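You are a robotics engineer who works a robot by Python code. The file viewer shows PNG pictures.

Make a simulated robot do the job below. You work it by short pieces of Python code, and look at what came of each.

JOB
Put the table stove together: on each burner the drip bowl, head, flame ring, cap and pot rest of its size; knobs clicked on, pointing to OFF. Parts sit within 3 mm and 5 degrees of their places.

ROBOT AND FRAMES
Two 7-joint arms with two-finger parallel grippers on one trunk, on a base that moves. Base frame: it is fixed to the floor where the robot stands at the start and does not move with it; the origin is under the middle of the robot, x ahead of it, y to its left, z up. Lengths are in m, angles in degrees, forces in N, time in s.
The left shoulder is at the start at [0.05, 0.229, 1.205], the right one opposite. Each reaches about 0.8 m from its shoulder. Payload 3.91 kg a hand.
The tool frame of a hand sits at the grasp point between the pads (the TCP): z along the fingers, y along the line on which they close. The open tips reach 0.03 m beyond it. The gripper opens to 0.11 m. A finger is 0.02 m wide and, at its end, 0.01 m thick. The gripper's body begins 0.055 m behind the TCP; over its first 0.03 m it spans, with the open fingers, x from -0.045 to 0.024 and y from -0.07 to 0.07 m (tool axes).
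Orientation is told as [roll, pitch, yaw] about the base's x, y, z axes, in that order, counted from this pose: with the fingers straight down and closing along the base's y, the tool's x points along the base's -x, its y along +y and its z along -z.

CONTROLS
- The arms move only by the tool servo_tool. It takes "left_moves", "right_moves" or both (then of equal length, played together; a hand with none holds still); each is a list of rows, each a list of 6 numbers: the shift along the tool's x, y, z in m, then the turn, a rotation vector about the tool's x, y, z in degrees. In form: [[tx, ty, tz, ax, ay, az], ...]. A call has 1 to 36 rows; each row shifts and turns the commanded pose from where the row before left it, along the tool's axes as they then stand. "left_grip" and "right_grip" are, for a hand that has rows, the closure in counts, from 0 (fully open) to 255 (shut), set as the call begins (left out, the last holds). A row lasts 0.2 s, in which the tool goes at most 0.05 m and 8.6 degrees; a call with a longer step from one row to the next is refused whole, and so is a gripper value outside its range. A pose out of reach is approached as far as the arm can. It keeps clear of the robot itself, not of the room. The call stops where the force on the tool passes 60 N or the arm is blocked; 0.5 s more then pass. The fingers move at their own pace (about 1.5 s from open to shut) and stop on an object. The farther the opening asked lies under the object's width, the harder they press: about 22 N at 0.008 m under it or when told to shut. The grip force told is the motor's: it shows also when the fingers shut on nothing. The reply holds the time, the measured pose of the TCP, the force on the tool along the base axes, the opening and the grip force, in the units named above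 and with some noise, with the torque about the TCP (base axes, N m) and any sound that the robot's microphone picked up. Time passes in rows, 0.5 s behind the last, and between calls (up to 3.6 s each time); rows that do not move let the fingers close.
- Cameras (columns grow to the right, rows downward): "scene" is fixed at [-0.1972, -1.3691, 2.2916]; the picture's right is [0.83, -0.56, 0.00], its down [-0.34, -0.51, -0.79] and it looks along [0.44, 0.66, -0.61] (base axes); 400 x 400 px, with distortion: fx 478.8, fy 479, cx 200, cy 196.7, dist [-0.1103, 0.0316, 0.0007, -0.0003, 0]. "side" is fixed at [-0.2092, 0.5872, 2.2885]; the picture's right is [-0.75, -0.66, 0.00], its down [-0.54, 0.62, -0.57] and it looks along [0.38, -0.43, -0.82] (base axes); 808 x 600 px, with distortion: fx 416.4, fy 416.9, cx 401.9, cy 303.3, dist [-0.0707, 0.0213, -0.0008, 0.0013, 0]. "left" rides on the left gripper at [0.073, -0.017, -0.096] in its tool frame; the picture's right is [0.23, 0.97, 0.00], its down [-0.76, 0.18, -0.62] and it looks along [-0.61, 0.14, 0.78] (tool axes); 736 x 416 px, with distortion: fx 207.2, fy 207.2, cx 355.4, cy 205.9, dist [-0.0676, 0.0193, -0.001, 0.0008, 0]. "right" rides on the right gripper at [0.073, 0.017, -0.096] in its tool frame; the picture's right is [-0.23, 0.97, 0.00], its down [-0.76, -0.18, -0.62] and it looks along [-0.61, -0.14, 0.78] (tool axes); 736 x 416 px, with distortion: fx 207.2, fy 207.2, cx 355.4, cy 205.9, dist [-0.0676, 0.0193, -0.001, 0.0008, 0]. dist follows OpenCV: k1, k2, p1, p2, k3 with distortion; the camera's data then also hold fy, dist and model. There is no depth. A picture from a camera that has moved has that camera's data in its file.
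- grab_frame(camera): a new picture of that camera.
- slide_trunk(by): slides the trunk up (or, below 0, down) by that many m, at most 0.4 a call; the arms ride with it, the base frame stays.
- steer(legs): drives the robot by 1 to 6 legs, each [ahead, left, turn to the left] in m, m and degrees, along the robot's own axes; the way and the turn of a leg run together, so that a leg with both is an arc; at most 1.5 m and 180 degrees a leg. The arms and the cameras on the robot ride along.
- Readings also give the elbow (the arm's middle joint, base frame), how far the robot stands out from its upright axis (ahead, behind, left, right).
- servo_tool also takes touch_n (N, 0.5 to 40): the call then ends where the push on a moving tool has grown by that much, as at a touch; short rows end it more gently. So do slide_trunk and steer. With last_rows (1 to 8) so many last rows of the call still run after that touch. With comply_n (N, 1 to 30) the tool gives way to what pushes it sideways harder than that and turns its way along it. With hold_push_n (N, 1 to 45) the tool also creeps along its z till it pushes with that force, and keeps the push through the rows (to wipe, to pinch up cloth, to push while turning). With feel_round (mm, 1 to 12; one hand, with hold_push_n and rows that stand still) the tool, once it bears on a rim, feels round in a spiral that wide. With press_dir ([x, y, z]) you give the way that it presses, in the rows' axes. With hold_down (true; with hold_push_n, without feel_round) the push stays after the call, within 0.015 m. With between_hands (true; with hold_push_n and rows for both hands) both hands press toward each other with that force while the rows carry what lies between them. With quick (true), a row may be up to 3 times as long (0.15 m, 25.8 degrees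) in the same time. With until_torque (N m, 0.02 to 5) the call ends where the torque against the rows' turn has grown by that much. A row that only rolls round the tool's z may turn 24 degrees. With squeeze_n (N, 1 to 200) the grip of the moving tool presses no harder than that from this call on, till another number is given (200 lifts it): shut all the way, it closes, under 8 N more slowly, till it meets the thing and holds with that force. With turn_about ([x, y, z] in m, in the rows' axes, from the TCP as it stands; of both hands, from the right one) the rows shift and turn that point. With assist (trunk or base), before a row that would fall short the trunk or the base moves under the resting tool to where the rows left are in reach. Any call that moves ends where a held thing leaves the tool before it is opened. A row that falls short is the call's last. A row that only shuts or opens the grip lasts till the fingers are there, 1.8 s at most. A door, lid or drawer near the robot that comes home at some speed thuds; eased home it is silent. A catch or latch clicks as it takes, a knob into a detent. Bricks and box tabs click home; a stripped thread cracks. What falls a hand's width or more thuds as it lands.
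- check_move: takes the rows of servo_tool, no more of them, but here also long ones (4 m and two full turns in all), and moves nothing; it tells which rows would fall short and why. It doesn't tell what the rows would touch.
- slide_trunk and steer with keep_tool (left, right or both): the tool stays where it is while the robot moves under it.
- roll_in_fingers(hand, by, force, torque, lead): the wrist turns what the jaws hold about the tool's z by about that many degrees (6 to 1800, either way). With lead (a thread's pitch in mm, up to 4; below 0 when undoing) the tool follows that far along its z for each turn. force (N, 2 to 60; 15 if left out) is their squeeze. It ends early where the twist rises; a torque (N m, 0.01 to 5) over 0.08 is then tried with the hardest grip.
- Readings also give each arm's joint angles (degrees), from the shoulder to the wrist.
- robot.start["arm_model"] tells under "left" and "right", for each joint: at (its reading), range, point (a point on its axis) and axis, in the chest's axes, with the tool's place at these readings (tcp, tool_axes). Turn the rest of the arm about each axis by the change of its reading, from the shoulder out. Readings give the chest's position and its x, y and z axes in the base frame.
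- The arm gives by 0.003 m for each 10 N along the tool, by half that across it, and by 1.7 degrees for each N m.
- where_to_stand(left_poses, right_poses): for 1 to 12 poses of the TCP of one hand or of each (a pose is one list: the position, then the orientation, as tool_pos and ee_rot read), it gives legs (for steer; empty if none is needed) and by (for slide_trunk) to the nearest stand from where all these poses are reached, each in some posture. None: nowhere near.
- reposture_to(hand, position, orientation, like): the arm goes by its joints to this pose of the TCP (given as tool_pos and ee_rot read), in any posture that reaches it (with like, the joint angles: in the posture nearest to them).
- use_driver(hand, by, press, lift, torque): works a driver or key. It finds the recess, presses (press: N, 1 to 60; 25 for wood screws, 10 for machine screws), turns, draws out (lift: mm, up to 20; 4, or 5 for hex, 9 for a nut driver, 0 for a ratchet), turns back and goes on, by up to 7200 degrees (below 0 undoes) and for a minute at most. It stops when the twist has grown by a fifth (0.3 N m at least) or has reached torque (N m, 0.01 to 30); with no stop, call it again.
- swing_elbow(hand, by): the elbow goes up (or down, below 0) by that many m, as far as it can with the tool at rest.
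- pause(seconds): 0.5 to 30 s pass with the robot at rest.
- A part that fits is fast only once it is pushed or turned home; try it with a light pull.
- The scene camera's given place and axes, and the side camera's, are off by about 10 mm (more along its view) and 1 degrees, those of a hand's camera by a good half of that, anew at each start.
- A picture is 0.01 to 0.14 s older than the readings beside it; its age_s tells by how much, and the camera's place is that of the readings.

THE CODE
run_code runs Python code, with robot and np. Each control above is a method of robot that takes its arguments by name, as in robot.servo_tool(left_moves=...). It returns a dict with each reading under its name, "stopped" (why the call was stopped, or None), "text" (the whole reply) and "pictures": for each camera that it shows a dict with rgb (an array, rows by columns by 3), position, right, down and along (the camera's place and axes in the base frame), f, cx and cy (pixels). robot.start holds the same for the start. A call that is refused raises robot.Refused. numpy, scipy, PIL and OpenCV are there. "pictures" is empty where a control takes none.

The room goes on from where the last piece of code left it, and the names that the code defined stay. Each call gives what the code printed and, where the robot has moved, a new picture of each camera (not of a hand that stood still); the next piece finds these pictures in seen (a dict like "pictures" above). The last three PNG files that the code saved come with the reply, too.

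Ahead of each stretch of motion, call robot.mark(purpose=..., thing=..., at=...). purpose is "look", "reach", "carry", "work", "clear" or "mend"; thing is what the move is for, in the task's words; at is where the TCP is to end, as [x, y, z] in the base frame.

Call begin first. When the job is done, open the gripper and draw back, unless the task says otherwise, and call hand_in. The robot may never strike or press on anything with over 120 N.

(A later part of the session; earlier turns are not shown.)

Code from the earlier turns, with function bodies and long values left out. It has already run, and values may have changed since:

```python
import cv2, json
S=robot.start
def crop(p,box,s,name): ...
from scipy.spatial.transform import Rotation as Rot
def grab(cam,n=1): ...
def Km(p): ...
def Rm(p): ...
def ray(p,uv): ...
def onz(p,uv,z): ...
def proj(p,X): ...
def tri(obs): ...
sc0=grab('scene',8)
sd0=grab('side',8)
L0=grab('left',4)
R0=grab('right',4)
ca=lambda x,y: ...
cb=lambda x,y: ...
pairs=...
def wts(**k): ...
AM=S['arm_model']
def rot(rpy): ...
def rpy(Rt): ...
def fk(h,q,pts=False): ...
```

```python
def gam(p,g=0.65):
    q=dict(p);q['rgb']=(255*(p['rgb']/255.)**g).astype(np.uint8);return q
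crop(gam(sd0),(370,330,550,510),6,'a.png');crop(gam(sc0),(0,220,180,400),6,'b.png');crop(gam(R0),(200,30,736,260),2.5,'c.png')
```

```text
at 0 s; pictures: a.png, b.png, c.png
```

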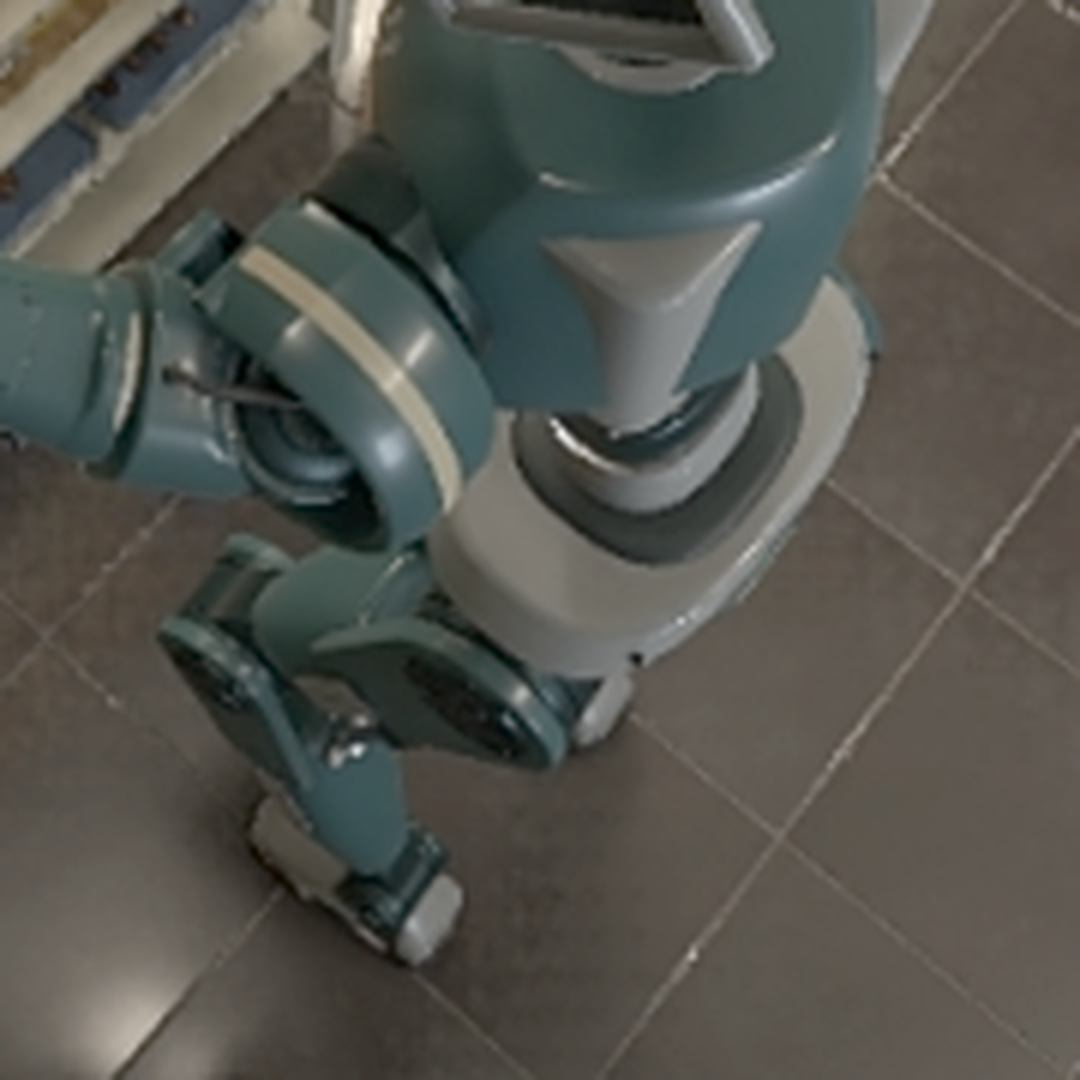

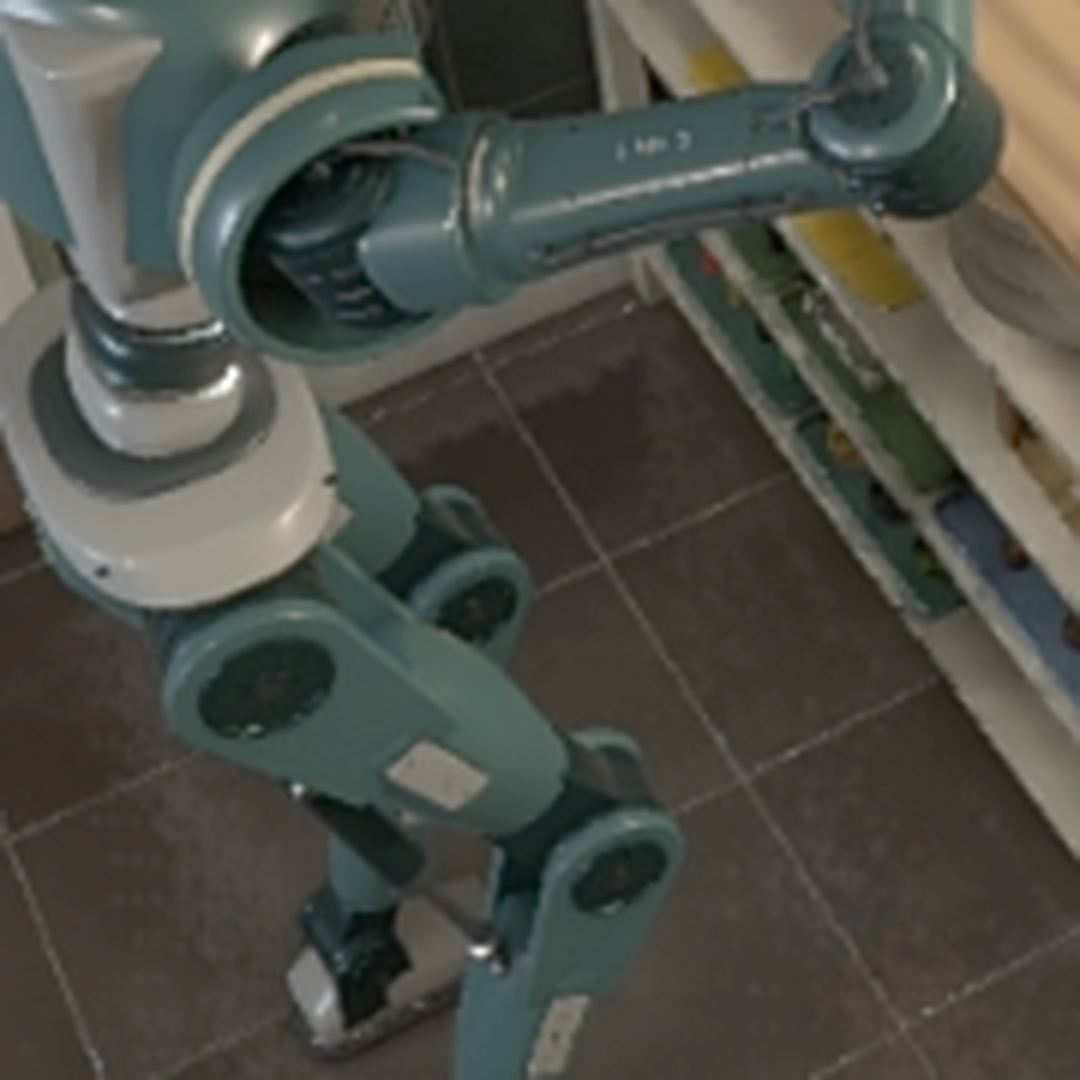

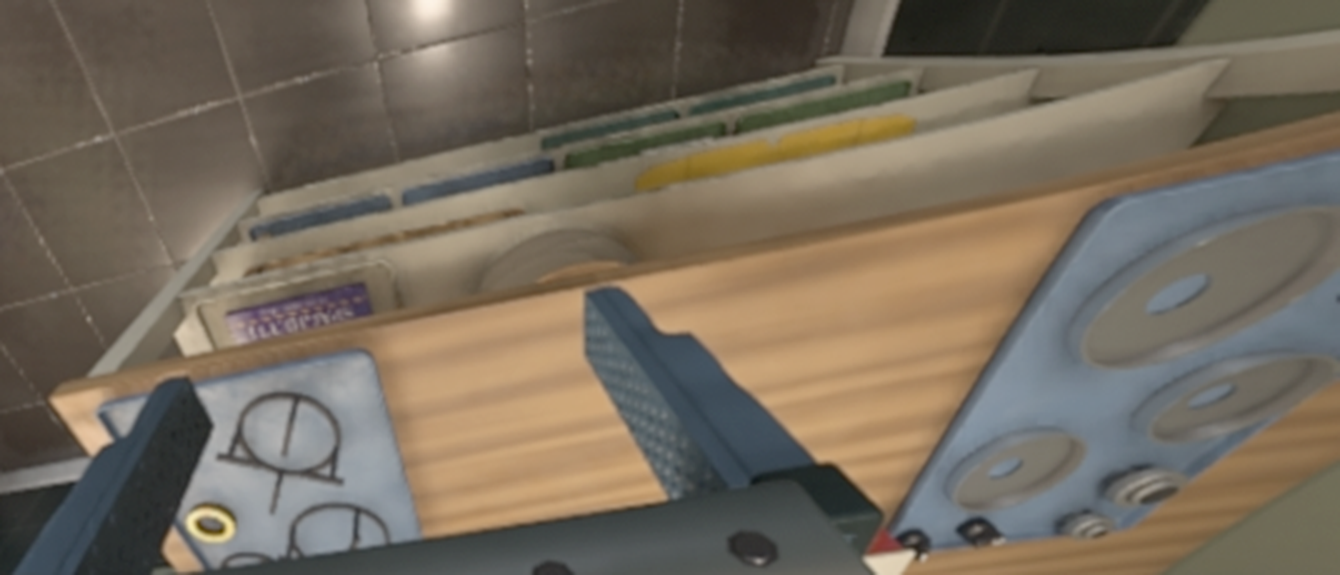

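```python
def mirror(p):
    q=dict(p)
    for k in ['position','right','down','along']: q[k]=np.array(p[k])*[1,-1,1]
    return q
scm=mirror(sc0)
print('knee',tri([(sd0,(405.5,443.8)),(scm,(102.9,365.4))]))
print('hip',tri([(sd0,(447.1,447.1)),(scm,(44.3,334.3))]))
print('pelvis screw',tri([(sd0,(475.8,439.5)),(scm,(16.7,314.8))]))
print('foot',onz(sd0,[(411,466),(437,491),(447,481)],0.02))
# TCP check in the fixed cameras
for h in ['left','right']:
    X=np.array(S[h+'_tool_pos'])
    print(h,proj(sc0,[X+[0,.06,-.03],X+[0,-.06,-.03]]),proj(sd0,[X+[0,.06,-.03],X+[0,-.06,-.03]]))
cc=lambda x,y:(200+(x+.5)/2.5-.5,30+(y+.5)/2.5-.5)
print('table corner',tri([(R0,cc(50,398)),(L0,(23,84))]),tri([(R0,cc(50,398)),(sd0,cb(1207,294))]))
print('matR FL',tri([(R0,cc(372,350)),(L0,(199,129))]),tri([(R0,cc(372,350)),(sd0,cb(1008,450))]))
print('matL FR',tri([(R0,cc(1097,203)),(L0,(433,179))]),tri([(R0,cc(1097,203)),(sd0,cb(578,830))]))
for z in [0.89,0.9,0.91]:print(onz(R0,[cc(50,398),cc(500,310),cc(900,235),cc(1300,137)],z).round(3))
for y in np.arange(-0.3,0.5,0.05):
    print(round(y,2),'L',wts(left_poses=[[1.02,y,1.0,0,0,0]]).replace('\n',' '),' R',wts(right_poses=[[1.02,y,1.0,0,0,0]]).replace('\n',' '))
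```

```text
knee (array([0.10717536, 0.1899174 , 0.49446546]), [array([1.8, 1.9]), array([ 2.2, -1.5])])
hip (array([-0.07327313,  0.18158993,  0.84079551]), [array([2.8, 2.7]), array([ 3.2, -1.9])])
pelvis screw (array([-0.13725699,  0.12894303,  0.93976838]), [array([2.7, 2.5]), array([ 3. , -1.6])])
foot [[ 0.10658495  0.15322102  0.02      ]
 [-0.07454692  0.1610616   0.02      ]
 [-0.08306286  0.08880416  0.02      ]]
left [[104.2164233  157.22550517]
 [117.12584602 171.11764156]] [[335.57796816 319.40163004]
 [363.0447946  295.27817748]]
right [[138.80170389 204.23968312]
 [154.63522082 221.6568144 ]] [[397.94986308 274.60021309]
 [420.21358973 254.77433215]]
table corner (array([ 0.53502268, -0.54118362,  0.8503543 ]), [array([0.8, 2.7]), array([-0.7, -4. ])]) (array([ 0.53670554, -0.55287861,  0.83765579]), [array([-0.1,  1.4]), array([0.3, 0.8])])
matR FL (array([ 0.54315145, -0.19105731,  0.87256132]), [array([0.2, 1.3]), array([ 0.2, -1.3])]) (array([ 0.51897926, -0.18381272,  0.91599208]), [array([0.2, 0.8]), array([0.3, 0.3])])
matL FR (array([0.5431121 , 0.39581731, 0.8768567 ]), [array([-0.5,  2.3]), array([ 0.5, -1.6])]) (array([0.53843415, 0.38699229, 0.88396166]), [array([-0.2,  1.9]), array([0.6, 0.7])])
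[[ 0.508 -0.501  0.89 ]
 [ 0.518 -0.075  0.89 ]
 [ 0.523  0.242  0.89 ]
 [ 0.518  0.466  0.89 ]]
[[ 0.504 -0.491  0.9  ]
 [ 0.513 -0.076  0.9  ]
 [ 0.518  0.233  0.9  ]
 [ 0.513  0.451  0.9  ]]
[[ 0.499 -0.482  0.91 ]
 [ 0.509 -0.077  0.91 ]
 [ 0.513  0.224  0.91 ]
 [ 0.508  0.437  0.91 ]]
-0.3 L legs: [[0.6, -0.825, 0.0]] by: 0.0  R legs: [[0.675, -0.825, 0.0], [0.0, 0.0, 90.0]] by: 0.0
-0.25 L legs: [[0.675, -0.825, 0.0]] by: 0.0  R legs: [[0.75, -0.825, 0.0], [0.0, 0.0, 90.0]] by: 0.0
-0.2 L legs: [[0.675, -0.825, 0.0]] by: 0.0  R legs: [[0.75, -0.825, 0.0], [0.0, 0.0, 90.0]] by: 0.0
-0.15 L legs: [[0.825, -0.825, 0.0]] by: 0.0  R legs: None by: None
-0.1 L legs: [[0.825, -0.825, 0.0]] by: 0.0  R legs: None by: None
-0.05 L legs: [[0.825, -0.825, 0.0]] by: 0.0  R legs: None by: None
-0.0 L legs: None by: None  R legs: None by: None
0.05 L legs: None by: None  R legs: None by: None
0.1 L legs: None by: None  R legs: None by: None
0.15 L legs: None by: None  R legs: None by: None
0.2 L legs: [[0.225, 0.375, 0.0], [0.0, 0.0, -90.0]] by: 0.0  R legs: None by: None
0.25 L legs: [[0.225, 0.375, 0.0], [0.0, 0.0, -90.0]] by: 0.0  R legs: [[0.225, 0.375, 0.0], [0.0, 0.0, 60.0]] by: 0.0
0.3 L legs: [[0.225, 0.375, 0.0], [0.0, 0.0, -90.0]] by: 0.0  R legs: [[0.225, 0.375, 0.0], [0.0, 0.0, 60.0]] by: 0.0
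0.35 L legs: [[0.225, 0.375, 0.0], [0.0, 0.0, -60.0]] by: 0.0  R legs: [[0.225, 0.375, 0.0], [0.0, 0.0, 60.0]] by: 0.0
0.4 L legs: [[0.225, 0.375, 0.0], [0.0, 0.0, -60.0]] by: 0.0  R legs: [[0.225, 0.45, 0.0], [0.0, 0.0, 60.0]] by: 0.0
0.45 L legs: [[0.225, 0.375, 0.0], [0.0, 0.0, -60.0]] by: 0.0  R legs: [[0.225, 0.45, 0.0], [0.0, 0.0, 60.0]] by: 0.0
at 0 s; pictures: scene, side
```

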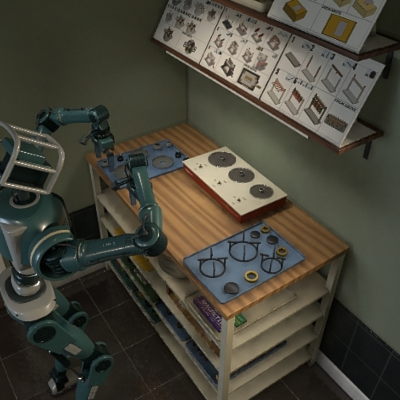

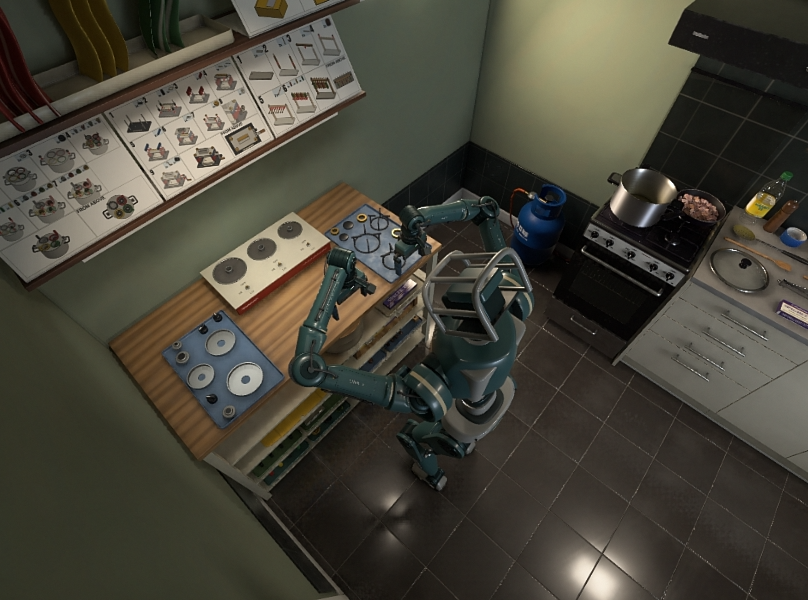

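```python
def ik(h,X,T,q0,it=60,margin=3):
    lo=np.array(AM[h]['range'])[:,0]+margin;hi=np.array(AM[h]['range'])[:,1]-margin
    q=np.clip(np.array(q0,float),lo,hi)
    for _ in range(it):
        x,t,P,A=fk(h,q,True)
        e=np.r_[X-x,0.3*Rot.from_matrix(T@t.T).as_rotvec()]
        if np.linalg.norm(e)<3e-4: return q,np.linalg.norm(e)
        J=np.vstack([np.cross(A,x-P).T,0.3*A.T])
        w=np.ones(7)
        for k in range(3):
            Jw=J*w
            dq=np.degrees(Jw.T@np.linalg.solve(Jw@Jw.T+4e-4*np.eye(6),e))
            bad=((q<=lo+1e-6)&(dq<0))|((q>=hi-1e-6)&(dq>0))
            if not bad.any():break
            w[bad]=0
        dq*=min(1,15/max(1e-9,np.abs(dq).max()))
        q=np.clip(q+dq,lo,hi)
    return q,np.linalg.norm(e)
def Rz(a): return Rot.from_euler('z',a,degrees=True).as_matrix()
def ikb(h,stand,X,yaw,q0=None,cz=1.205):
    B=Rz(stand[2]);Xc=B.T@(np.array(X)-[stand[0],stand[1],cz]);T=B.T@rot([0,0,yaw])
    q,e=ik(h,Xc,T,AM[h]['at'] if q0 is None else q0)
    P=fk(h,q,True)[2]
    return q.round(0),round(e,4),(B@P[3]+[stand[0],stand[1],cz]).round(2)
partsL={'bowlL':(420,836),'bowlM':(323,692),'bowlS':(246,829),'headL':(169,752),'headM':(356,968),'headS':(147,700),'knobA':(311,590),'knobB':(254,638),'knobC':(290,916)}
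PL={k:onz(sd0,cb(*v),0.91) for k,v in partsL.items()}
partsR={'restL':(694,568),'restM':(570,630),'restS':(807,622),'ringL':(725,665),'ringM':(847,565),'ringS':(781,475),'capL':(645,711),'capM':(810,517),'capS':(741,497)}
PR={k:onz(sc0,ca(*v),0.905) for k,v in partsR.items()}
B0={'L':[1.027,0.244,1.02],'M':[1.021,0.081,1.02],'S':[1.017,-0.073,1.02]}
K0={'k1':[.898,.247,1.02],'k2':[.894,.085,1.02],'k3':[.891,-.067,1.02]}
for h,st,P,yaw in [('right',(0.28,0.15,90),{**PL,**B0,**K0},20),('left',(0.28,0.03,-90),{**PR,**B0},-20),('left',(0.28,0.27,-90),{**PL,**B0},0),('left',(0.28,0.40,-90),{**{k:PL[k] for k in PL if 'knob' in k},**K0},0)]:
    print(h,st)
    for k,X in P.items():
        X=np.array(X); X2=X+[0,0,0.03] if X[2]<0.95 else X
        print('  ',k,X.round(3),*ikb(h,st,X2,yaw))
```

```text
right (0.28, 0.15, 90)
   bowlL [0.632 0.491 0.91 ] [  86.   82. -101.  123.  -99.   78.  -68.] 0.0001 [0.81 0.26 1.2 ]
   bowlM [0.825 0.462 0.91 ] [  88.   99. -102.  101.  -93.   76. -107.] 0.0 [0.82 0.17 1.2 ]
   bowlS [0.759 0.595 0.91 ] [ 85.  74. -98.  86. -90.  78. -98.] 0.0 [0.8  0.3  1.19]
   headL [0.882 0.599 0.91 ] [  84.   71.  -97.   59.  -85.   78. -123.] 0.0 [0.8  0.32 1.19]
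   headM [0.573 0.605 0.91 ] [ 86.  58. -98. 102. -94.  79. -66.] 0.0 [0.76 0.38 1.19]
   headS [0.948 0.583 0.91 ] [  83.   68.  -97.   40.  -81.   79. -139.] 0.0 [0.79 0.33 1.19]
   knobA [0.933 0.402 0.91 ] [  94.  106. -106.   86.  -90.   77. -130.] 0.0 [0.81 0.13 1.2 ]
   knobB [0.928 0.472 0.91 ] [  89.   93. -104.   76.  -86.   76. -128.] 0.0002 [0.82 0.2  1.2 ]
   knobC [0.657 0.616 0.91 ] [ 85.  65. -97.  93. -93.  79. -81.] 0.0 [0.78 0.35 1.19]
   L [1.027 0.244 1.02 ] [ 106.  120.  -91.   71. -101.   99. -160.] 0.0001 [0.79 0.07 1.17]
   M [1.021 0.081 1.02 ] [  81.  139.  -92.   75.  -83.   83. -169.] 0.0339 [ 0.73 -0.02  1.24]
   S [ 1.017 -0.073  1.02 ] [  81.  144.  -99.   68.  -89.   80. -169.] 0.1165 [ 0.71 -0.04  1.24]
   k1 [0.898 0.247 1.02 ] [ 106.  136.  -92.  108.  -98.  103. -139.] 0.0002 [ 0.74 -0.    1.15]
   k2 [0.894 0.085 1.02 ] [ 107.  144.  -84.   92. -104.  112. -165.] 0.0604 [ 0.71 -0.03  1.14]
   k3 [ 0.891 -0.067  1.02 ] [  38.  144. -123.  102.  -61.   31. -169.] 0.1165 [0.7  0.04 1.39]
left (0.28, 0.03, -90)
   restL [ 0.739 -0.295  0.905] [  99.   95. -114.  114.   83.  -77.   90.] 0.0002 [ 0.82 -0.01  1.2 ]
   restM [ 0.583 -0.295  0.905] [  97.   76. -115.  130.   79.  -75.  124.] 0.0 [ 0.81 -0.11  1.21]
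   restS [ 0.786 -0.419  0.905] [  94.   73. -110.   80.   94.  -74.   77.] 0.0001 [ 0.8  -0.13  1.21]
   ringL [ 0.681 -0.418  0.905] [  94.   69. -110.   95.   90.  -74.   96.] 0.0 [ 0.79 -0.15  1.21]
   ringM [ 0.873 -0.38   0.905] [  95.   79. -112.   72.   96.  -74.   61.] 0.0002 [ 0.81 -0.1   1.2 ]
   ringS [ 0.906 -0.234  0.905] [ 108.  107. -116.   90.   85.  -81.   55.] 0.0002 [0.81 0.05 1.17]
   capL [ 0.581 -0.422  0.905] [  95.   58. -111.  102.   89.  -73.  113.] 0.0 [ 0.76 -0.2   1.21]
   capM [ 0.889 -0.303  0.905] [ 102.   94. -115.   84.   91.  -76.   60.] 0.0 [ 0.82 -0.02  1.2 ]
   capS [ 0.848 -0.237  0.905] [ 105.  109. -115.  103.   83.  -81.   66.] 0.0 [0.81 0.06 1.18]
   L [1.027 0.244 1.02 ] [ 102.  137.  -74.   44.   66. -100.  -27.] 0.0002 [0.73 0.19 1.17]
   M [1.021 0.081 1.02 ] [ 108.  135.  -83.   70.   71. -104.    2.] 0.0 [0.74 0.18 1.14]
   S [ 1.017 -0.073  1.02 ] [105. 120. -92.  74.  80. -99.  23.] 0.0 [0.79 0.12 1.17]
left (0.28, 0.27, -90)
   bowlL [0.632 0.491 0.91 ] [ 167.   85. -105.  141.  161. -112.  169.] 0.4627 [0.82 0.2  1.25]
   bowlM [0.825 0.462 0.91 ] [  40.  144. -137.  104.  161.  -26.  -19.] 0.017 [0.7  0.39 1.38]
   bowlS [0.759 0.595 0.91 ] [ 167.   90. -103.  141.  161. -112.  167.] 0.5779 [0.82 0.21 1.23]
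   headL [0.882 0.599 0.91 ] [  66.  144. -144.   58.  152.  -57.  -27.] 0.035 [0.7  0.45 1.29]
   headM [0.573 0.605 0.91 ] [ 167.   84. -103.  141.  161. -112.  169.] 0.5471 [0.82 0.2  1.25]
   headS [0.948 0.583 0.91 ] [  74.  143. -139.   48.  145.  -62.  -26.] 0.0 [0.71 0.45 1.26]
   knobA [0.933 0.402 0.91 ] [  58.  144. -120.   88.  128.  -47.   11.] 0.0001 [0.71 0.43 1.32]
   knobB [0.928 0.472 0.91 ] [  57.  144. -130.   79.  143.  -46.   -8.] 0.0 [0.7  0.43 1.33]
   knobC [0.657 0.616 0.91 ] [ 167.   87. -103.  141.  161. -112.  167.] 0.5668 [0.82 0.21 1.24]
   L [1.027 0.244 1.02 ] [103. 128. -88.  71.  78. -99.  33.] 0.0001 [0.77 0.39 1.17]
   M [1.021 0.081 1.02 ] [104. 108. -96.  67.  83. -95.  49.] 0.0001 [0.81 0.29 1.18]
   S [ 1.017 -0.073  1.02 ] [ 105.   79. -110.   40.   96.  -88.   50.] 0.0002 [0.81 0.15 1.22]
left (0.28, 0.4, -90)
   knobA [0.933 0.402 0.91 ] [  87.  143. -104.   97.   91.  -74.   44.] 0.0 [0.71 0.59 1.21]
   knobB [0.928 0.472 0.91 ] [  62.  144. -113.   95.  115.  -52.   27.] 0.0 [0.71 0.57 1.31]
   knobC [0.657 0.616 0.91 ] [ -21.   89. -144.  126.  100.   78.   53.] 0.0 [0.82 0.37 1.19]
   k1 [0.898 0.247 1.02 ] [ 105.  127.  -94.  105.   83. -100.   68.] 0.0 [0.77 0.51 1.16]
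   k2 [0.894 0.085 1.02 ] [ 112.   99. -107.   88.   86.  -94.   79.] 0.0001 [0.82 0.38 1.19]
   k3 [ 0.891 -0.067  1.02 ] [ 100.   68. -107.   52.   97.  -87.   74.] 0.0 [0.79 0.22 1.22]
at 0 s; pictures: none, as the robot has not moved
```

```python
cd=lambda x,y:((x+.5)/6-.5,220+(y+.5)/6-.5)
print('left wall foot (scene)',onz(sc0,[cd(370,420),cd(620,290)],0).round(3))
print('left wall foot (side)',onz(sd0,[(345,597),(270,520)],0).round(3))
print('left wall foot (left cam)',onz(L0,[(455,125),(512,10)],0).round(3))
print('table leg feet',onz(R0,[cc(262,192),cc(815,62)],0).round(3),onz(sc0,[cd(650,308)],0).round(3),onz(sd0,[(268,498)],0).round(3))
for a in [(1228,60),(1037,72),(920,70),(843,66),(176,298),(213,252),(238,222),(255,205)]:
    d=ray(R0,cc(*a))[0];o=R0['position']
    print(a,[ (o+d*(x-o[0])/d[0]).round(3) for x in (0.52,0.54)])
for st in [(0.27,0.24,70),(0.26,0.25,65)]:
  for yaw in [0,-20]:
    print(st,yaw)
    for k,X in {**PL,**B0,**K0}.items():
        X=np.array(X); X2=X+[0,0,0.03] if X[2]<0.95 else X
        print('  ',k,X.round(3),*ikb('right',st,X2,yaw))
crop(gam(sd0),(180,330,450,600),4,'a.png');crop(gam(L0),(0,0,736,300),2,'b.png')
```

```text
left wall foot (scene) [[0.189 0.773 0.   ]
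 [0.49  0.799 0.   ]]
left wall foot (side) [[-0.046  0.8    0.   ]
 [ 0.466  0.82   0.   ]]
left wall foot (left cam) [[ 0.568  0.85   0.   ]
 [-0.005  0.844  0.   ]]
table leg feet [[ 0.532 -0.477  0.   ]
 [ 0.542  0.738  0.   ]] [0.506 0.756 0.   ] [0.555 0.76  0.   ]
(1228, 60) [array([0.52 , 0.643, 0.693]), array([0.54 , 0.719, 0.633])]
(1037, 72) [array([0.52 , 0.633, 0.552]), array([0.54 , 0.709, 0.478])]
(920, 70) [array([0.52 , 0.634, 0.388]), array([0.54 , 0.71 , 0.298])]
(843, 66) [array([0.52 , 0.638, 0.225]), array([0.54 , 0.714, 0.118])]
(176, 298) [array([ 0.52 , -0.457,  0.654]), array([ 0.54, -0.49,  0.59])]
(213, 252) [array([ 0.52 , -0.457,  0.473]), array([ 0.54 , -0.49 ,  0.391])]
(238, 222) [array([ 0.52 , -0.456,  0.307]), array([ 0.54 , -0.489,  0.209])]
(255, 205) [array([ 0.52 , -0.447,  0.195]), array([ 0.54 , -0.479,  0.085])]
(0.27, 0.24, 70) 0
   bowlL [0.632 0.491 0.91 ] [  86.   65. -101.  125. -100.   79.  -49.] 0.0002 [0.81 0.26 1.19]
   bowlM [0.825 0.462 0.91 ] [ 86.  81. -99. 101. -93.  77. -89.] 0.0 [0.81 0.17 1.2 ]
   bowlS [0.759 0.595 0.91 ] [ 85.  56. -97.  87. -92.  79. -78.] 0.0002 [0.8  0.3  1.19]
   headL [0.882 0.599 0.91 ] [  84.   53.  -94.   59.  -88.   80. -104.] 0.0001 [0.79 0.32 1.18]
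   headM [0.573 0.605 0.91 ] [  87.   40. -100.  103.  -95.   79.  -46.] 0.0001 [0.76 0.38 1.19]
   headS [0.948 0.583 0.91 ] [  83.   49.  -93.   40.  -86.   81. -119.] 0.0001 [0.78 0.33 1.18]
   knobA [0.933 0.402 0.91 ] [  87.   87. -100.   85.  -89.   77. -112.] 0.0 [0.8  0.14 1.2 ]
   knobB [0.928 0.472 0.91 ] [  85.   75.  -98.   76.  -88.   78. -109.] 0.0003 [0.81 0.2  1.19]
   knobC [0.657 0.616 0.91 ] [ 86.  47. -98.  95. -94.  79. -62.] 0.0 [0.78 0.35 1.19]
   L [1.027 0.244 1.02 ] [  99.  100.  -96.   69.  -93.   93. -141.] 0.0001 [0.78 0.07 1.2 ]
   M [1.021 0.081 1.02 ] [ 105.  116.  -92.   66. -101.   98. -161.] 0.0001 [0.73 0.   1.17]
   S [ 1.017 -0.073  1.02 ] [  96.  127.  -87.   61. -101.   92. -169.] 0.0535 [ 0.69 -0.04  1.19]
   k1 [0.898 0.247 1.02 ] [ 100.  117.  -94.  106.  -93.   95. -120.] 0.0 [ 0.73 -0.    1.18]
   k2 [0.894 0.085 1.02 ] [ 107.  138.  -90.  103. -100.  104. -146.] 0.0 [ 0.64 -0.06  1.14]
   k3 [ 0.891 -0.067  1.02 ] [  92.  144.  -88.   84.  -92.   94. -169.] 0.0185 [ 0.61 -0.08  1.2 ]
(0.27, 0.24, 70) -20
   bowlL [0.632 0.491 0.91 ] [  87.   65. -102.  125. -100.   78.  -29.] 0.0 [0.81 0.26 1.19]
   bowlM [0.825 0.462 0.91 ] [  87.   81. -100.  101.  -93.   77.  -69.] 0.0 [0.81 0.17 1.2 ]
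   bowlS [0.759 0.595 0.91 ] [ 86.  56. -98.  87. -92.  79. -58.] 0.0 [0.8  0.3  1.19]
   headL [0.882 0.599 0.91 ] [ 84.  53. -95.  59. -88.  80. -84.] 0.0001 [0.79 0.32 1.18]
   headM [0.573 0.605 0.91 ] [  88.   40. -101.  103.  -94.   78.  -26.] 0.0 [0.76 0.38 1.19]
   headS [0.948 0.583 0.91 ] [ 83.  49. -94.  40. -86.  81. -99.] 0.0001 [0.78 0.33 1.18]
   knobA [0.933 0.402 0.91 ] [  88.   87. -101.   85.  -89.   77.  -92.] 0.0 [0.8  0.14 1.2 ]
   knobB [0.928 0.472 0.91 ] [ 86.  75. -99.  76. -88.  77. -89.] 0.0003 [0.81 0.2  1.19]
   knobC [0.657 0.616 0.91 ] [ 87.  47. -99.  95. -93.  79. -42.] 0.0 [0.78 0.35 1.19]
   L [1.027 0.244 1.02 ] [ 100.  100.  -96.   69.  -93.   93. -121.] 0.0001 [0.78 0.07 1.2 ]
   M [1.021 0.081 1.02 ] [ 106.  116.  -92.   66. -101.   98. -141.] 0.0001 [0.73 0.   1.17]
   S [ 1.017 -0.073  1.02 ] [  98.  118.  -85.   40. -101.   95. -169.] 0.0 [ 0.72 -0.01  1.19]
   k1 [0.898 0.247 1.02 ] [ 101.  117.  -95.  106.  -93.   96. -100.] 0.0 [ 0.73 -0.    1.18]
   k2 [0.894 0.085 1.02 ] [ 108.  138.  -90.  103. -100.  105. -126.] 0.0 [ 0.64 -0.06  1.14]
   k3 [ 0.891 -0.067  1.02 ] [ 115.  144.  -80.   84. -114.  112. -157.] 0.0044 [ 0.61 -0.06  1.11]
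(0.26, 0.25, 65) 0
   bowlL [0.632 0.491 0.91 ] [  86.   60. -101.  121.  -99.   79.  -52.] 0.0001 [0.8  0.25 1.19]
   bowlM [0.825 0.462 0.91 ] [ 85.  74. -98.  97. -93.  78. -91.] 0.0001 [0.8  0.17 1.19]
   bowlS [0.759 0.595 0.91 ] [ 85.  49. -96.  82. -92.  80. -82.] 0.0001 [0.78 0.3  1.18]
   headL [0.882 0.599 0.91 ] [  83.   45.  -93.   52.  -89.   81. -108.] 0.0002 [0.77 0.32 1.18]
   headM [0.573 0.605 0.91 ] [  87.   36. -100.  100.  -94.   79.  -50.] 0.0001 [0.75 0.37 1.19]
   headS [0.948 0.583 0.91 ] [  83.   38.  -92.   26.  -87.   82. -127.] 0.0001 [0.75 0.36 1.17]
   knobA [0.933 0.402 0.91 ] [  85.   79.  -98.   80.  -89.   77. -114.] 0.0 [0.79 0.14 1.2 ]
   knobB [0.928 0.472 0.91 ] [  84.   67.  -96.   70.  -88.   79. -112.] 0.0001 [0.8  0.21 1.19]
   knobC [0.657 0.616 0.91 ] [ 86.  41. -98.  91. -93.  80. -65.] 0.0 [0.76 0.34 1.19]
   L [1.027 0.244 1.02 ] [  96.   91.  -95.   63.  -91.   91. -143.] 0.0 [0.78 0.08 1.2 ]
   M [1.021 0.081 1.02 ] [ 103.  108.  -95.   61.  -97.   95. -162.] 0.0 [0.73 0.01 1.19]
   S [ 1.017 -0.073  1.02 ] [  76.  119.  -89.   59.  -82.   81. -169.] 0.0522 [ 0.69 -0.04  1.24]
   k1 [0.898 0.247 1.02 ] [  98.  109.  -94.  103.  -92.   93. -121.] 0.0001 [0.73 0.   1.19]
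   k2 [0.894 0.085 1.02 ] [ 105.  130.  -92.  101.  -98.  101. -145.] 0.0001 [ 0.64 -0.07  1.16]
   k3 [ 0.891 -0.067  1.02 ] [  89.  140.  -89.   85.  -90.   90. -169.] 0.0064 [ 0.59 -0.1   1.21]
(0.26, 0.25, 65) -20
   bowlL [0.632 0.491 0.91 ] [  87.   60. -102.  121.  -99.   79.  -32.] 0.0001 [0.8  0.25 1.19]
   bowlM [0.825 0.462 0.91 ] [ 86.  74. -99.  97. -93.  78. -71.] 0.0001 [0.8  0.17 1.2 ]
   bowlS [0.759 0.595 0.91 ] [ 86.  49. -97.  82. -91.  79. -62.] 0.0 [0.78 0.3  1.19]
   headL [0.882 0.599 0.91 ] [ 84.  45. -94.  52. -88.  81. -88.] 0.0002 [0.77 0.32 1.18]
   headM [0.573 0.605 0.91 ] [  88.   35. -101.  100.  -94.   78.  -30.] 0.0002 [0.75 0.37 1.19]
   headS [0.948 0.583 0.91 ] [  83.   38.  -93.   26.  -86.   82. -107.] 0.0001 [0.75 0.36 1.17]
   knobA [0.933 0.402 0.91 ] [ 86.  79. -99.  80. -88.  77. -94.] 0.0 [0.79 0.14 1.2 ]
   knobB [0.928 0.472 0.91 ] [ 85.  67. -97.  70. -88.  78. -92.] 0.0001 [0.8  0.21 1.19]
   knobC [0.657 0.616 0.91 ] [ 87.  41. -99.  91. -93.  79. -45.] 0.0 [0.76 0.34 1.19]
   L [1.027 0.244 1.02 ] [  97.   91.  -96.   63.  -91.   91. -123.] 0.0 [0.78 0.08 1.2 ]
   M [1.021 0.081 1.02 ] [ 104.  108.  -95.   61.  -98.   95. -142.] 0.0 [0.73 0.01 1.19]
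   S [ 1.017 -0.073  1.02 ] [  90.  110.  -88.   36.  -91.   91. -169.] 0.001 [ 0.72 -0.01  1.21]
   k1 [0.898 0.247 1.02 ] [  99.  109.  -95.  103.  -92.   94. -101.] 0.0001 [0.73 0.   1.19]
   k2 [0.894 0.085 1.02 ] [ 106.  130.  -92.  101.  -98.  101. -125.] 0.0001 [ 0.64 -0.07  1.15]
   k3 [ 0.891 -0.067  1.02 ] [ 108.  139.  -85.   83. -106.  105. -153.] 0.0 [ 0.6  -0.08  1.14]
at 0 s; pictures: a.png, b.png
```

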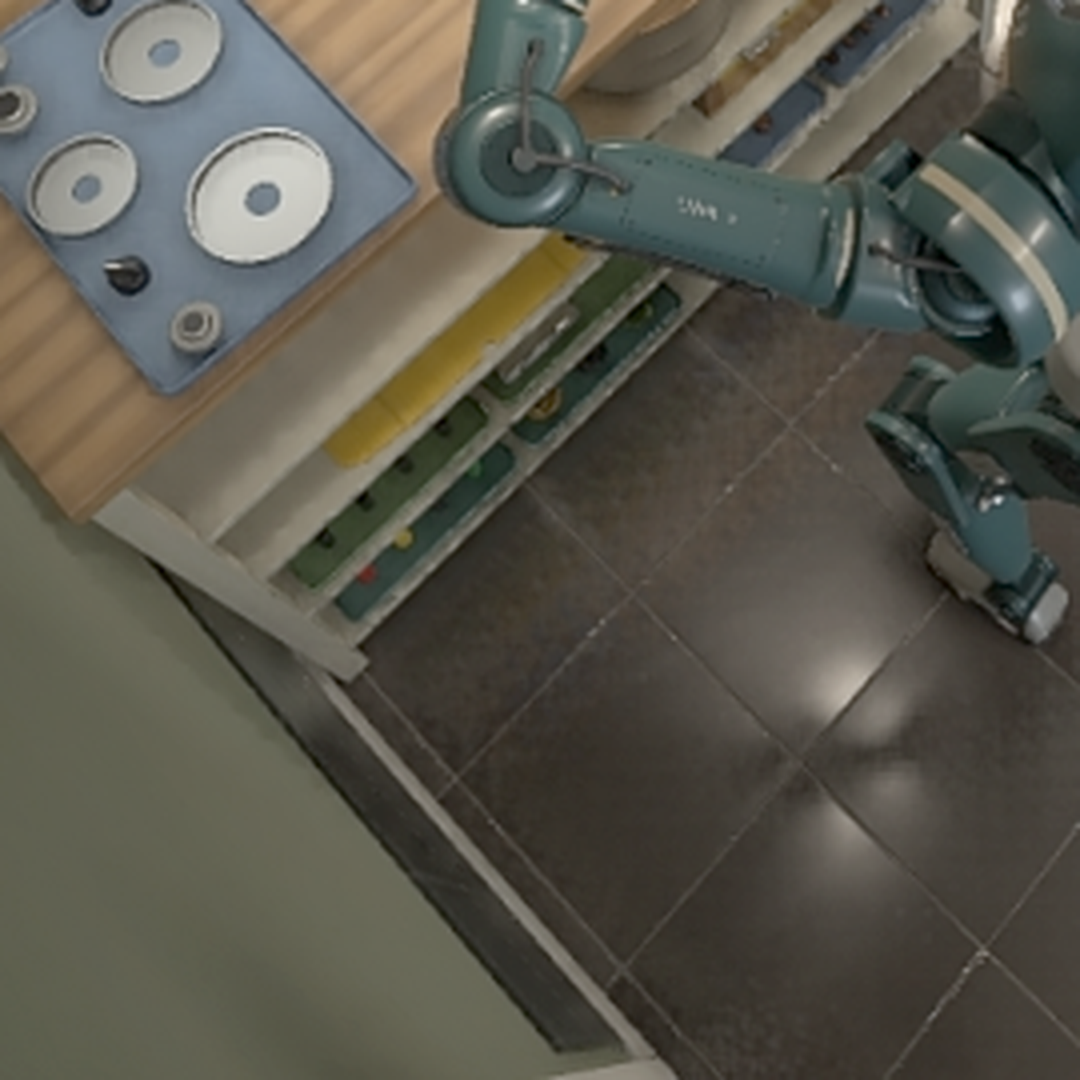

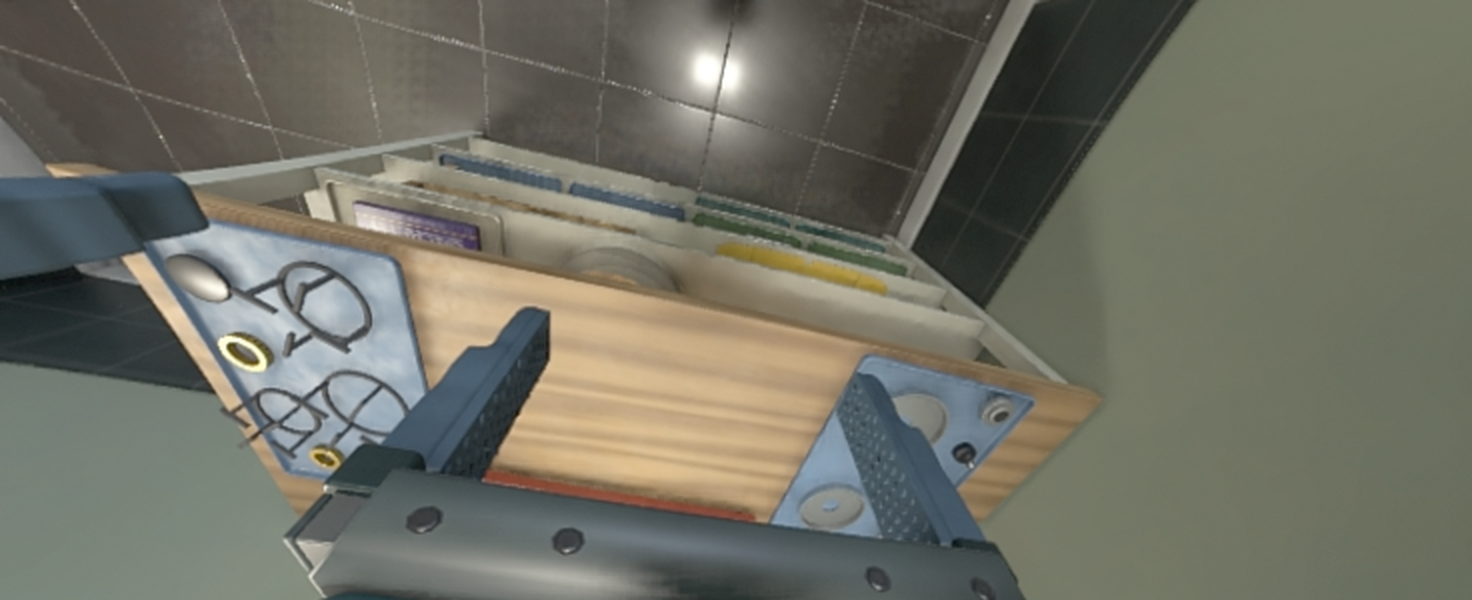

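```python
LOG=[]
def keep(r):
    global last
    last=r; LOG.append({k:v for k,v in r.items() if k!='pictures'}); return r
def show(r,h=None):
    s='t %.1f stopped=%s base=%s chest=%s'%(r['time_s'],r['stopped'],r['robot x, y, heading'],r['chest position'])
    for a in ([h] if h else ['left','right']):
        s+='\n %s pos=%s rot=%s F=%s T=%s w=%s gf=%s q=%s'%(a,r[a+'_tool_pos'],r[a+'_ee_rot'],r[a+'_force'],r[a+'_wrist_torque'],r[a+'_width'],r[a+'_gripper_force'],r[a+'_joint angles'])
    print(s.replace('np.float64',''))
def arc(D,th,head):
    t=np.radians(th); k=np.sin(t/2)/(t/2) if abs(t)>1e-6 else 1
    v=Rz(-head-th/2)[:2,:2]@np.array(D)/k
    return [float(v[0]),float(v[1]),float(th)]
print(robot.grab_frame(camera='right').keys())
leg=arc([0.17,0.2],70,0);print(leg)
robot.mark(purpose='reach',thing='large drip bowl',at=[0.44,0.52,1.2])
r=keep(robot.steer(legs=[leg]));print(r['text'])
```

```text
dict_keys(['stopped', 'text', 'taken', 'pictures'])
[0.2704820629340954, 0.07063410397044596, 70.0]
time_s: 3.5
left_tool_pos: [0.1545, 0.615, 1.2547]
left_ee_rot: [-0.1, 0.0, 70.6]
left_force: [0.0, -0.7, 0.5]
left_wrist_torque: [0.02, -0.01, 0.0]
left_width: 0.11
left_gripper_force: 0.1
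left_joint angles: [122.1, 37.7, -86.0, 99.8, 120.3, -107.8, 67.8]
left_elbow: [-0.1249, 0.5828, 1.3438]
right_tool_pos: [0.4291, 0.5224, 1.1974]
right_ee_rot: [0.1, 0.0, 70.6]
right_force: [0.0, -0.9, -0.1]
right_wrist_torque: [0.02, 0.0, -0.02]
right_width: 0.1099
right_gripper_force: 0.0
right_joint angles: [110.0, 38.5, -79.9, 106.3, -67.9, 106.6, -107.6]
right_elbow: [0.6461, 0.3363, 1.2961]
trunk travel left (down, up): [-0.425, 0.078]
robot x, y, heading: [0.1651, 0.1942, 70.8]
stands out: [0.437, 0.295, 0.464, 0.47]
chest position: [0.1675, 0.1998, 1.2052]
chest axes: [[0.33, 0.944, 0.0002], [-0.944, 0.33, 0.0002], [0.0001, -0.0003, 1.0]]
at 4 s; pictures: scene, right, left, side
```

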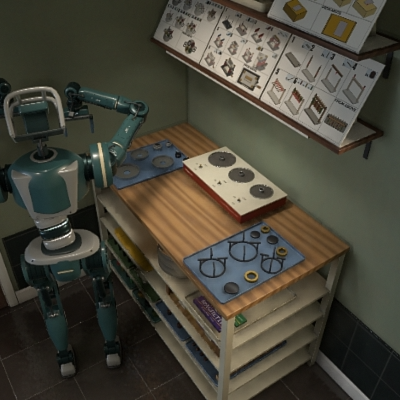

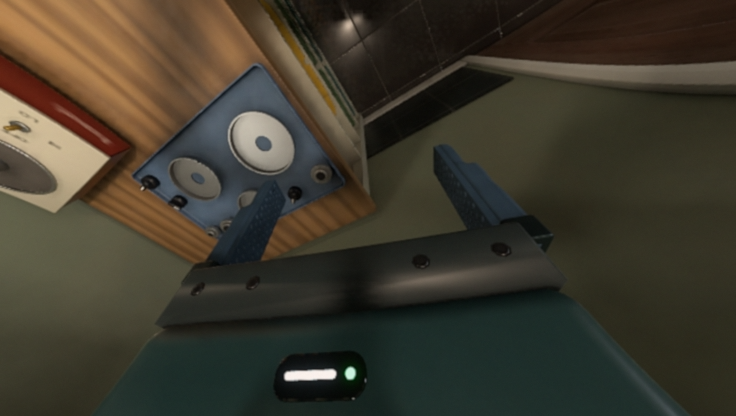

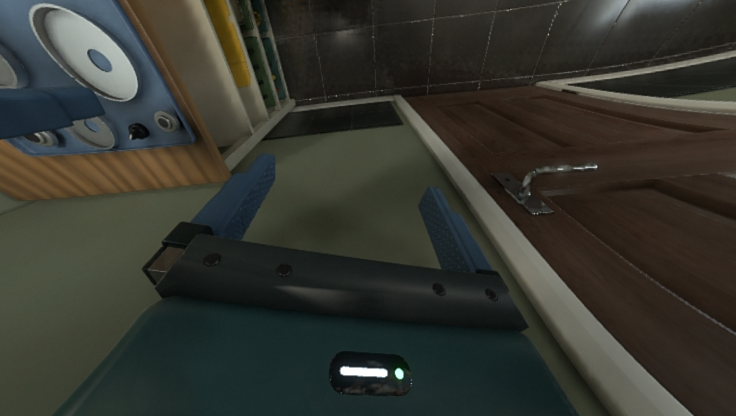

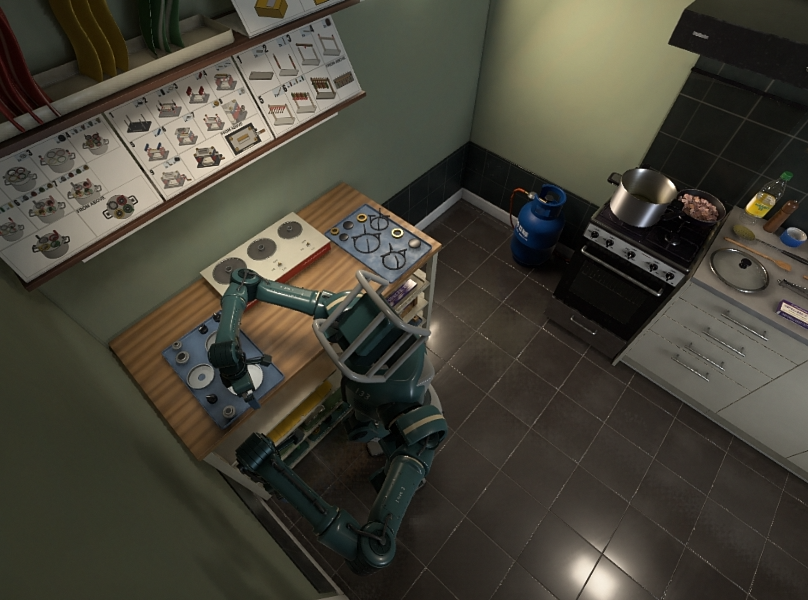

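```python
V={'R0':R0,'L0':L0}
ps=[robot.grab_frame(camera='right') for _ in range(4)]
print(ps[0]['text'],ps[0]['taken'])
for p in ps: print(p['pictures']['right']['position'],p['pictures']['right']['along'],p['pictures']['right']['age_s'])
V['R1']=grab('right',8);V['L1']=grab('left',8);sc1=grab('scene',4);sd1=grab('side',4)
crop(gam(V['R1'],.8),(0,40,400,280),3.5,'a.png');crop(gam(V['L1'],.8),(0,0,320,220),4,'b.png');crop(gam(sc1),(0,180,200,400),4,'c.png')
```

```text
taken 
[0.3891 0.4592 1.2925] [ 0.3349  0.527  -0.7811] 0.12
[0.3891 0.4592 1.2925] [ 0.3349  0.527  -0.7811] 0.12
[0.3891 0.4592 1.2925] [ 0.3349  0.527  -0.7811] 0.12
[0.3891 0.4592 1.2925] [ 0.3349  0.527  -0.7811] 0.12
at 4 s; pictures: a.png, b.png, c.png
```

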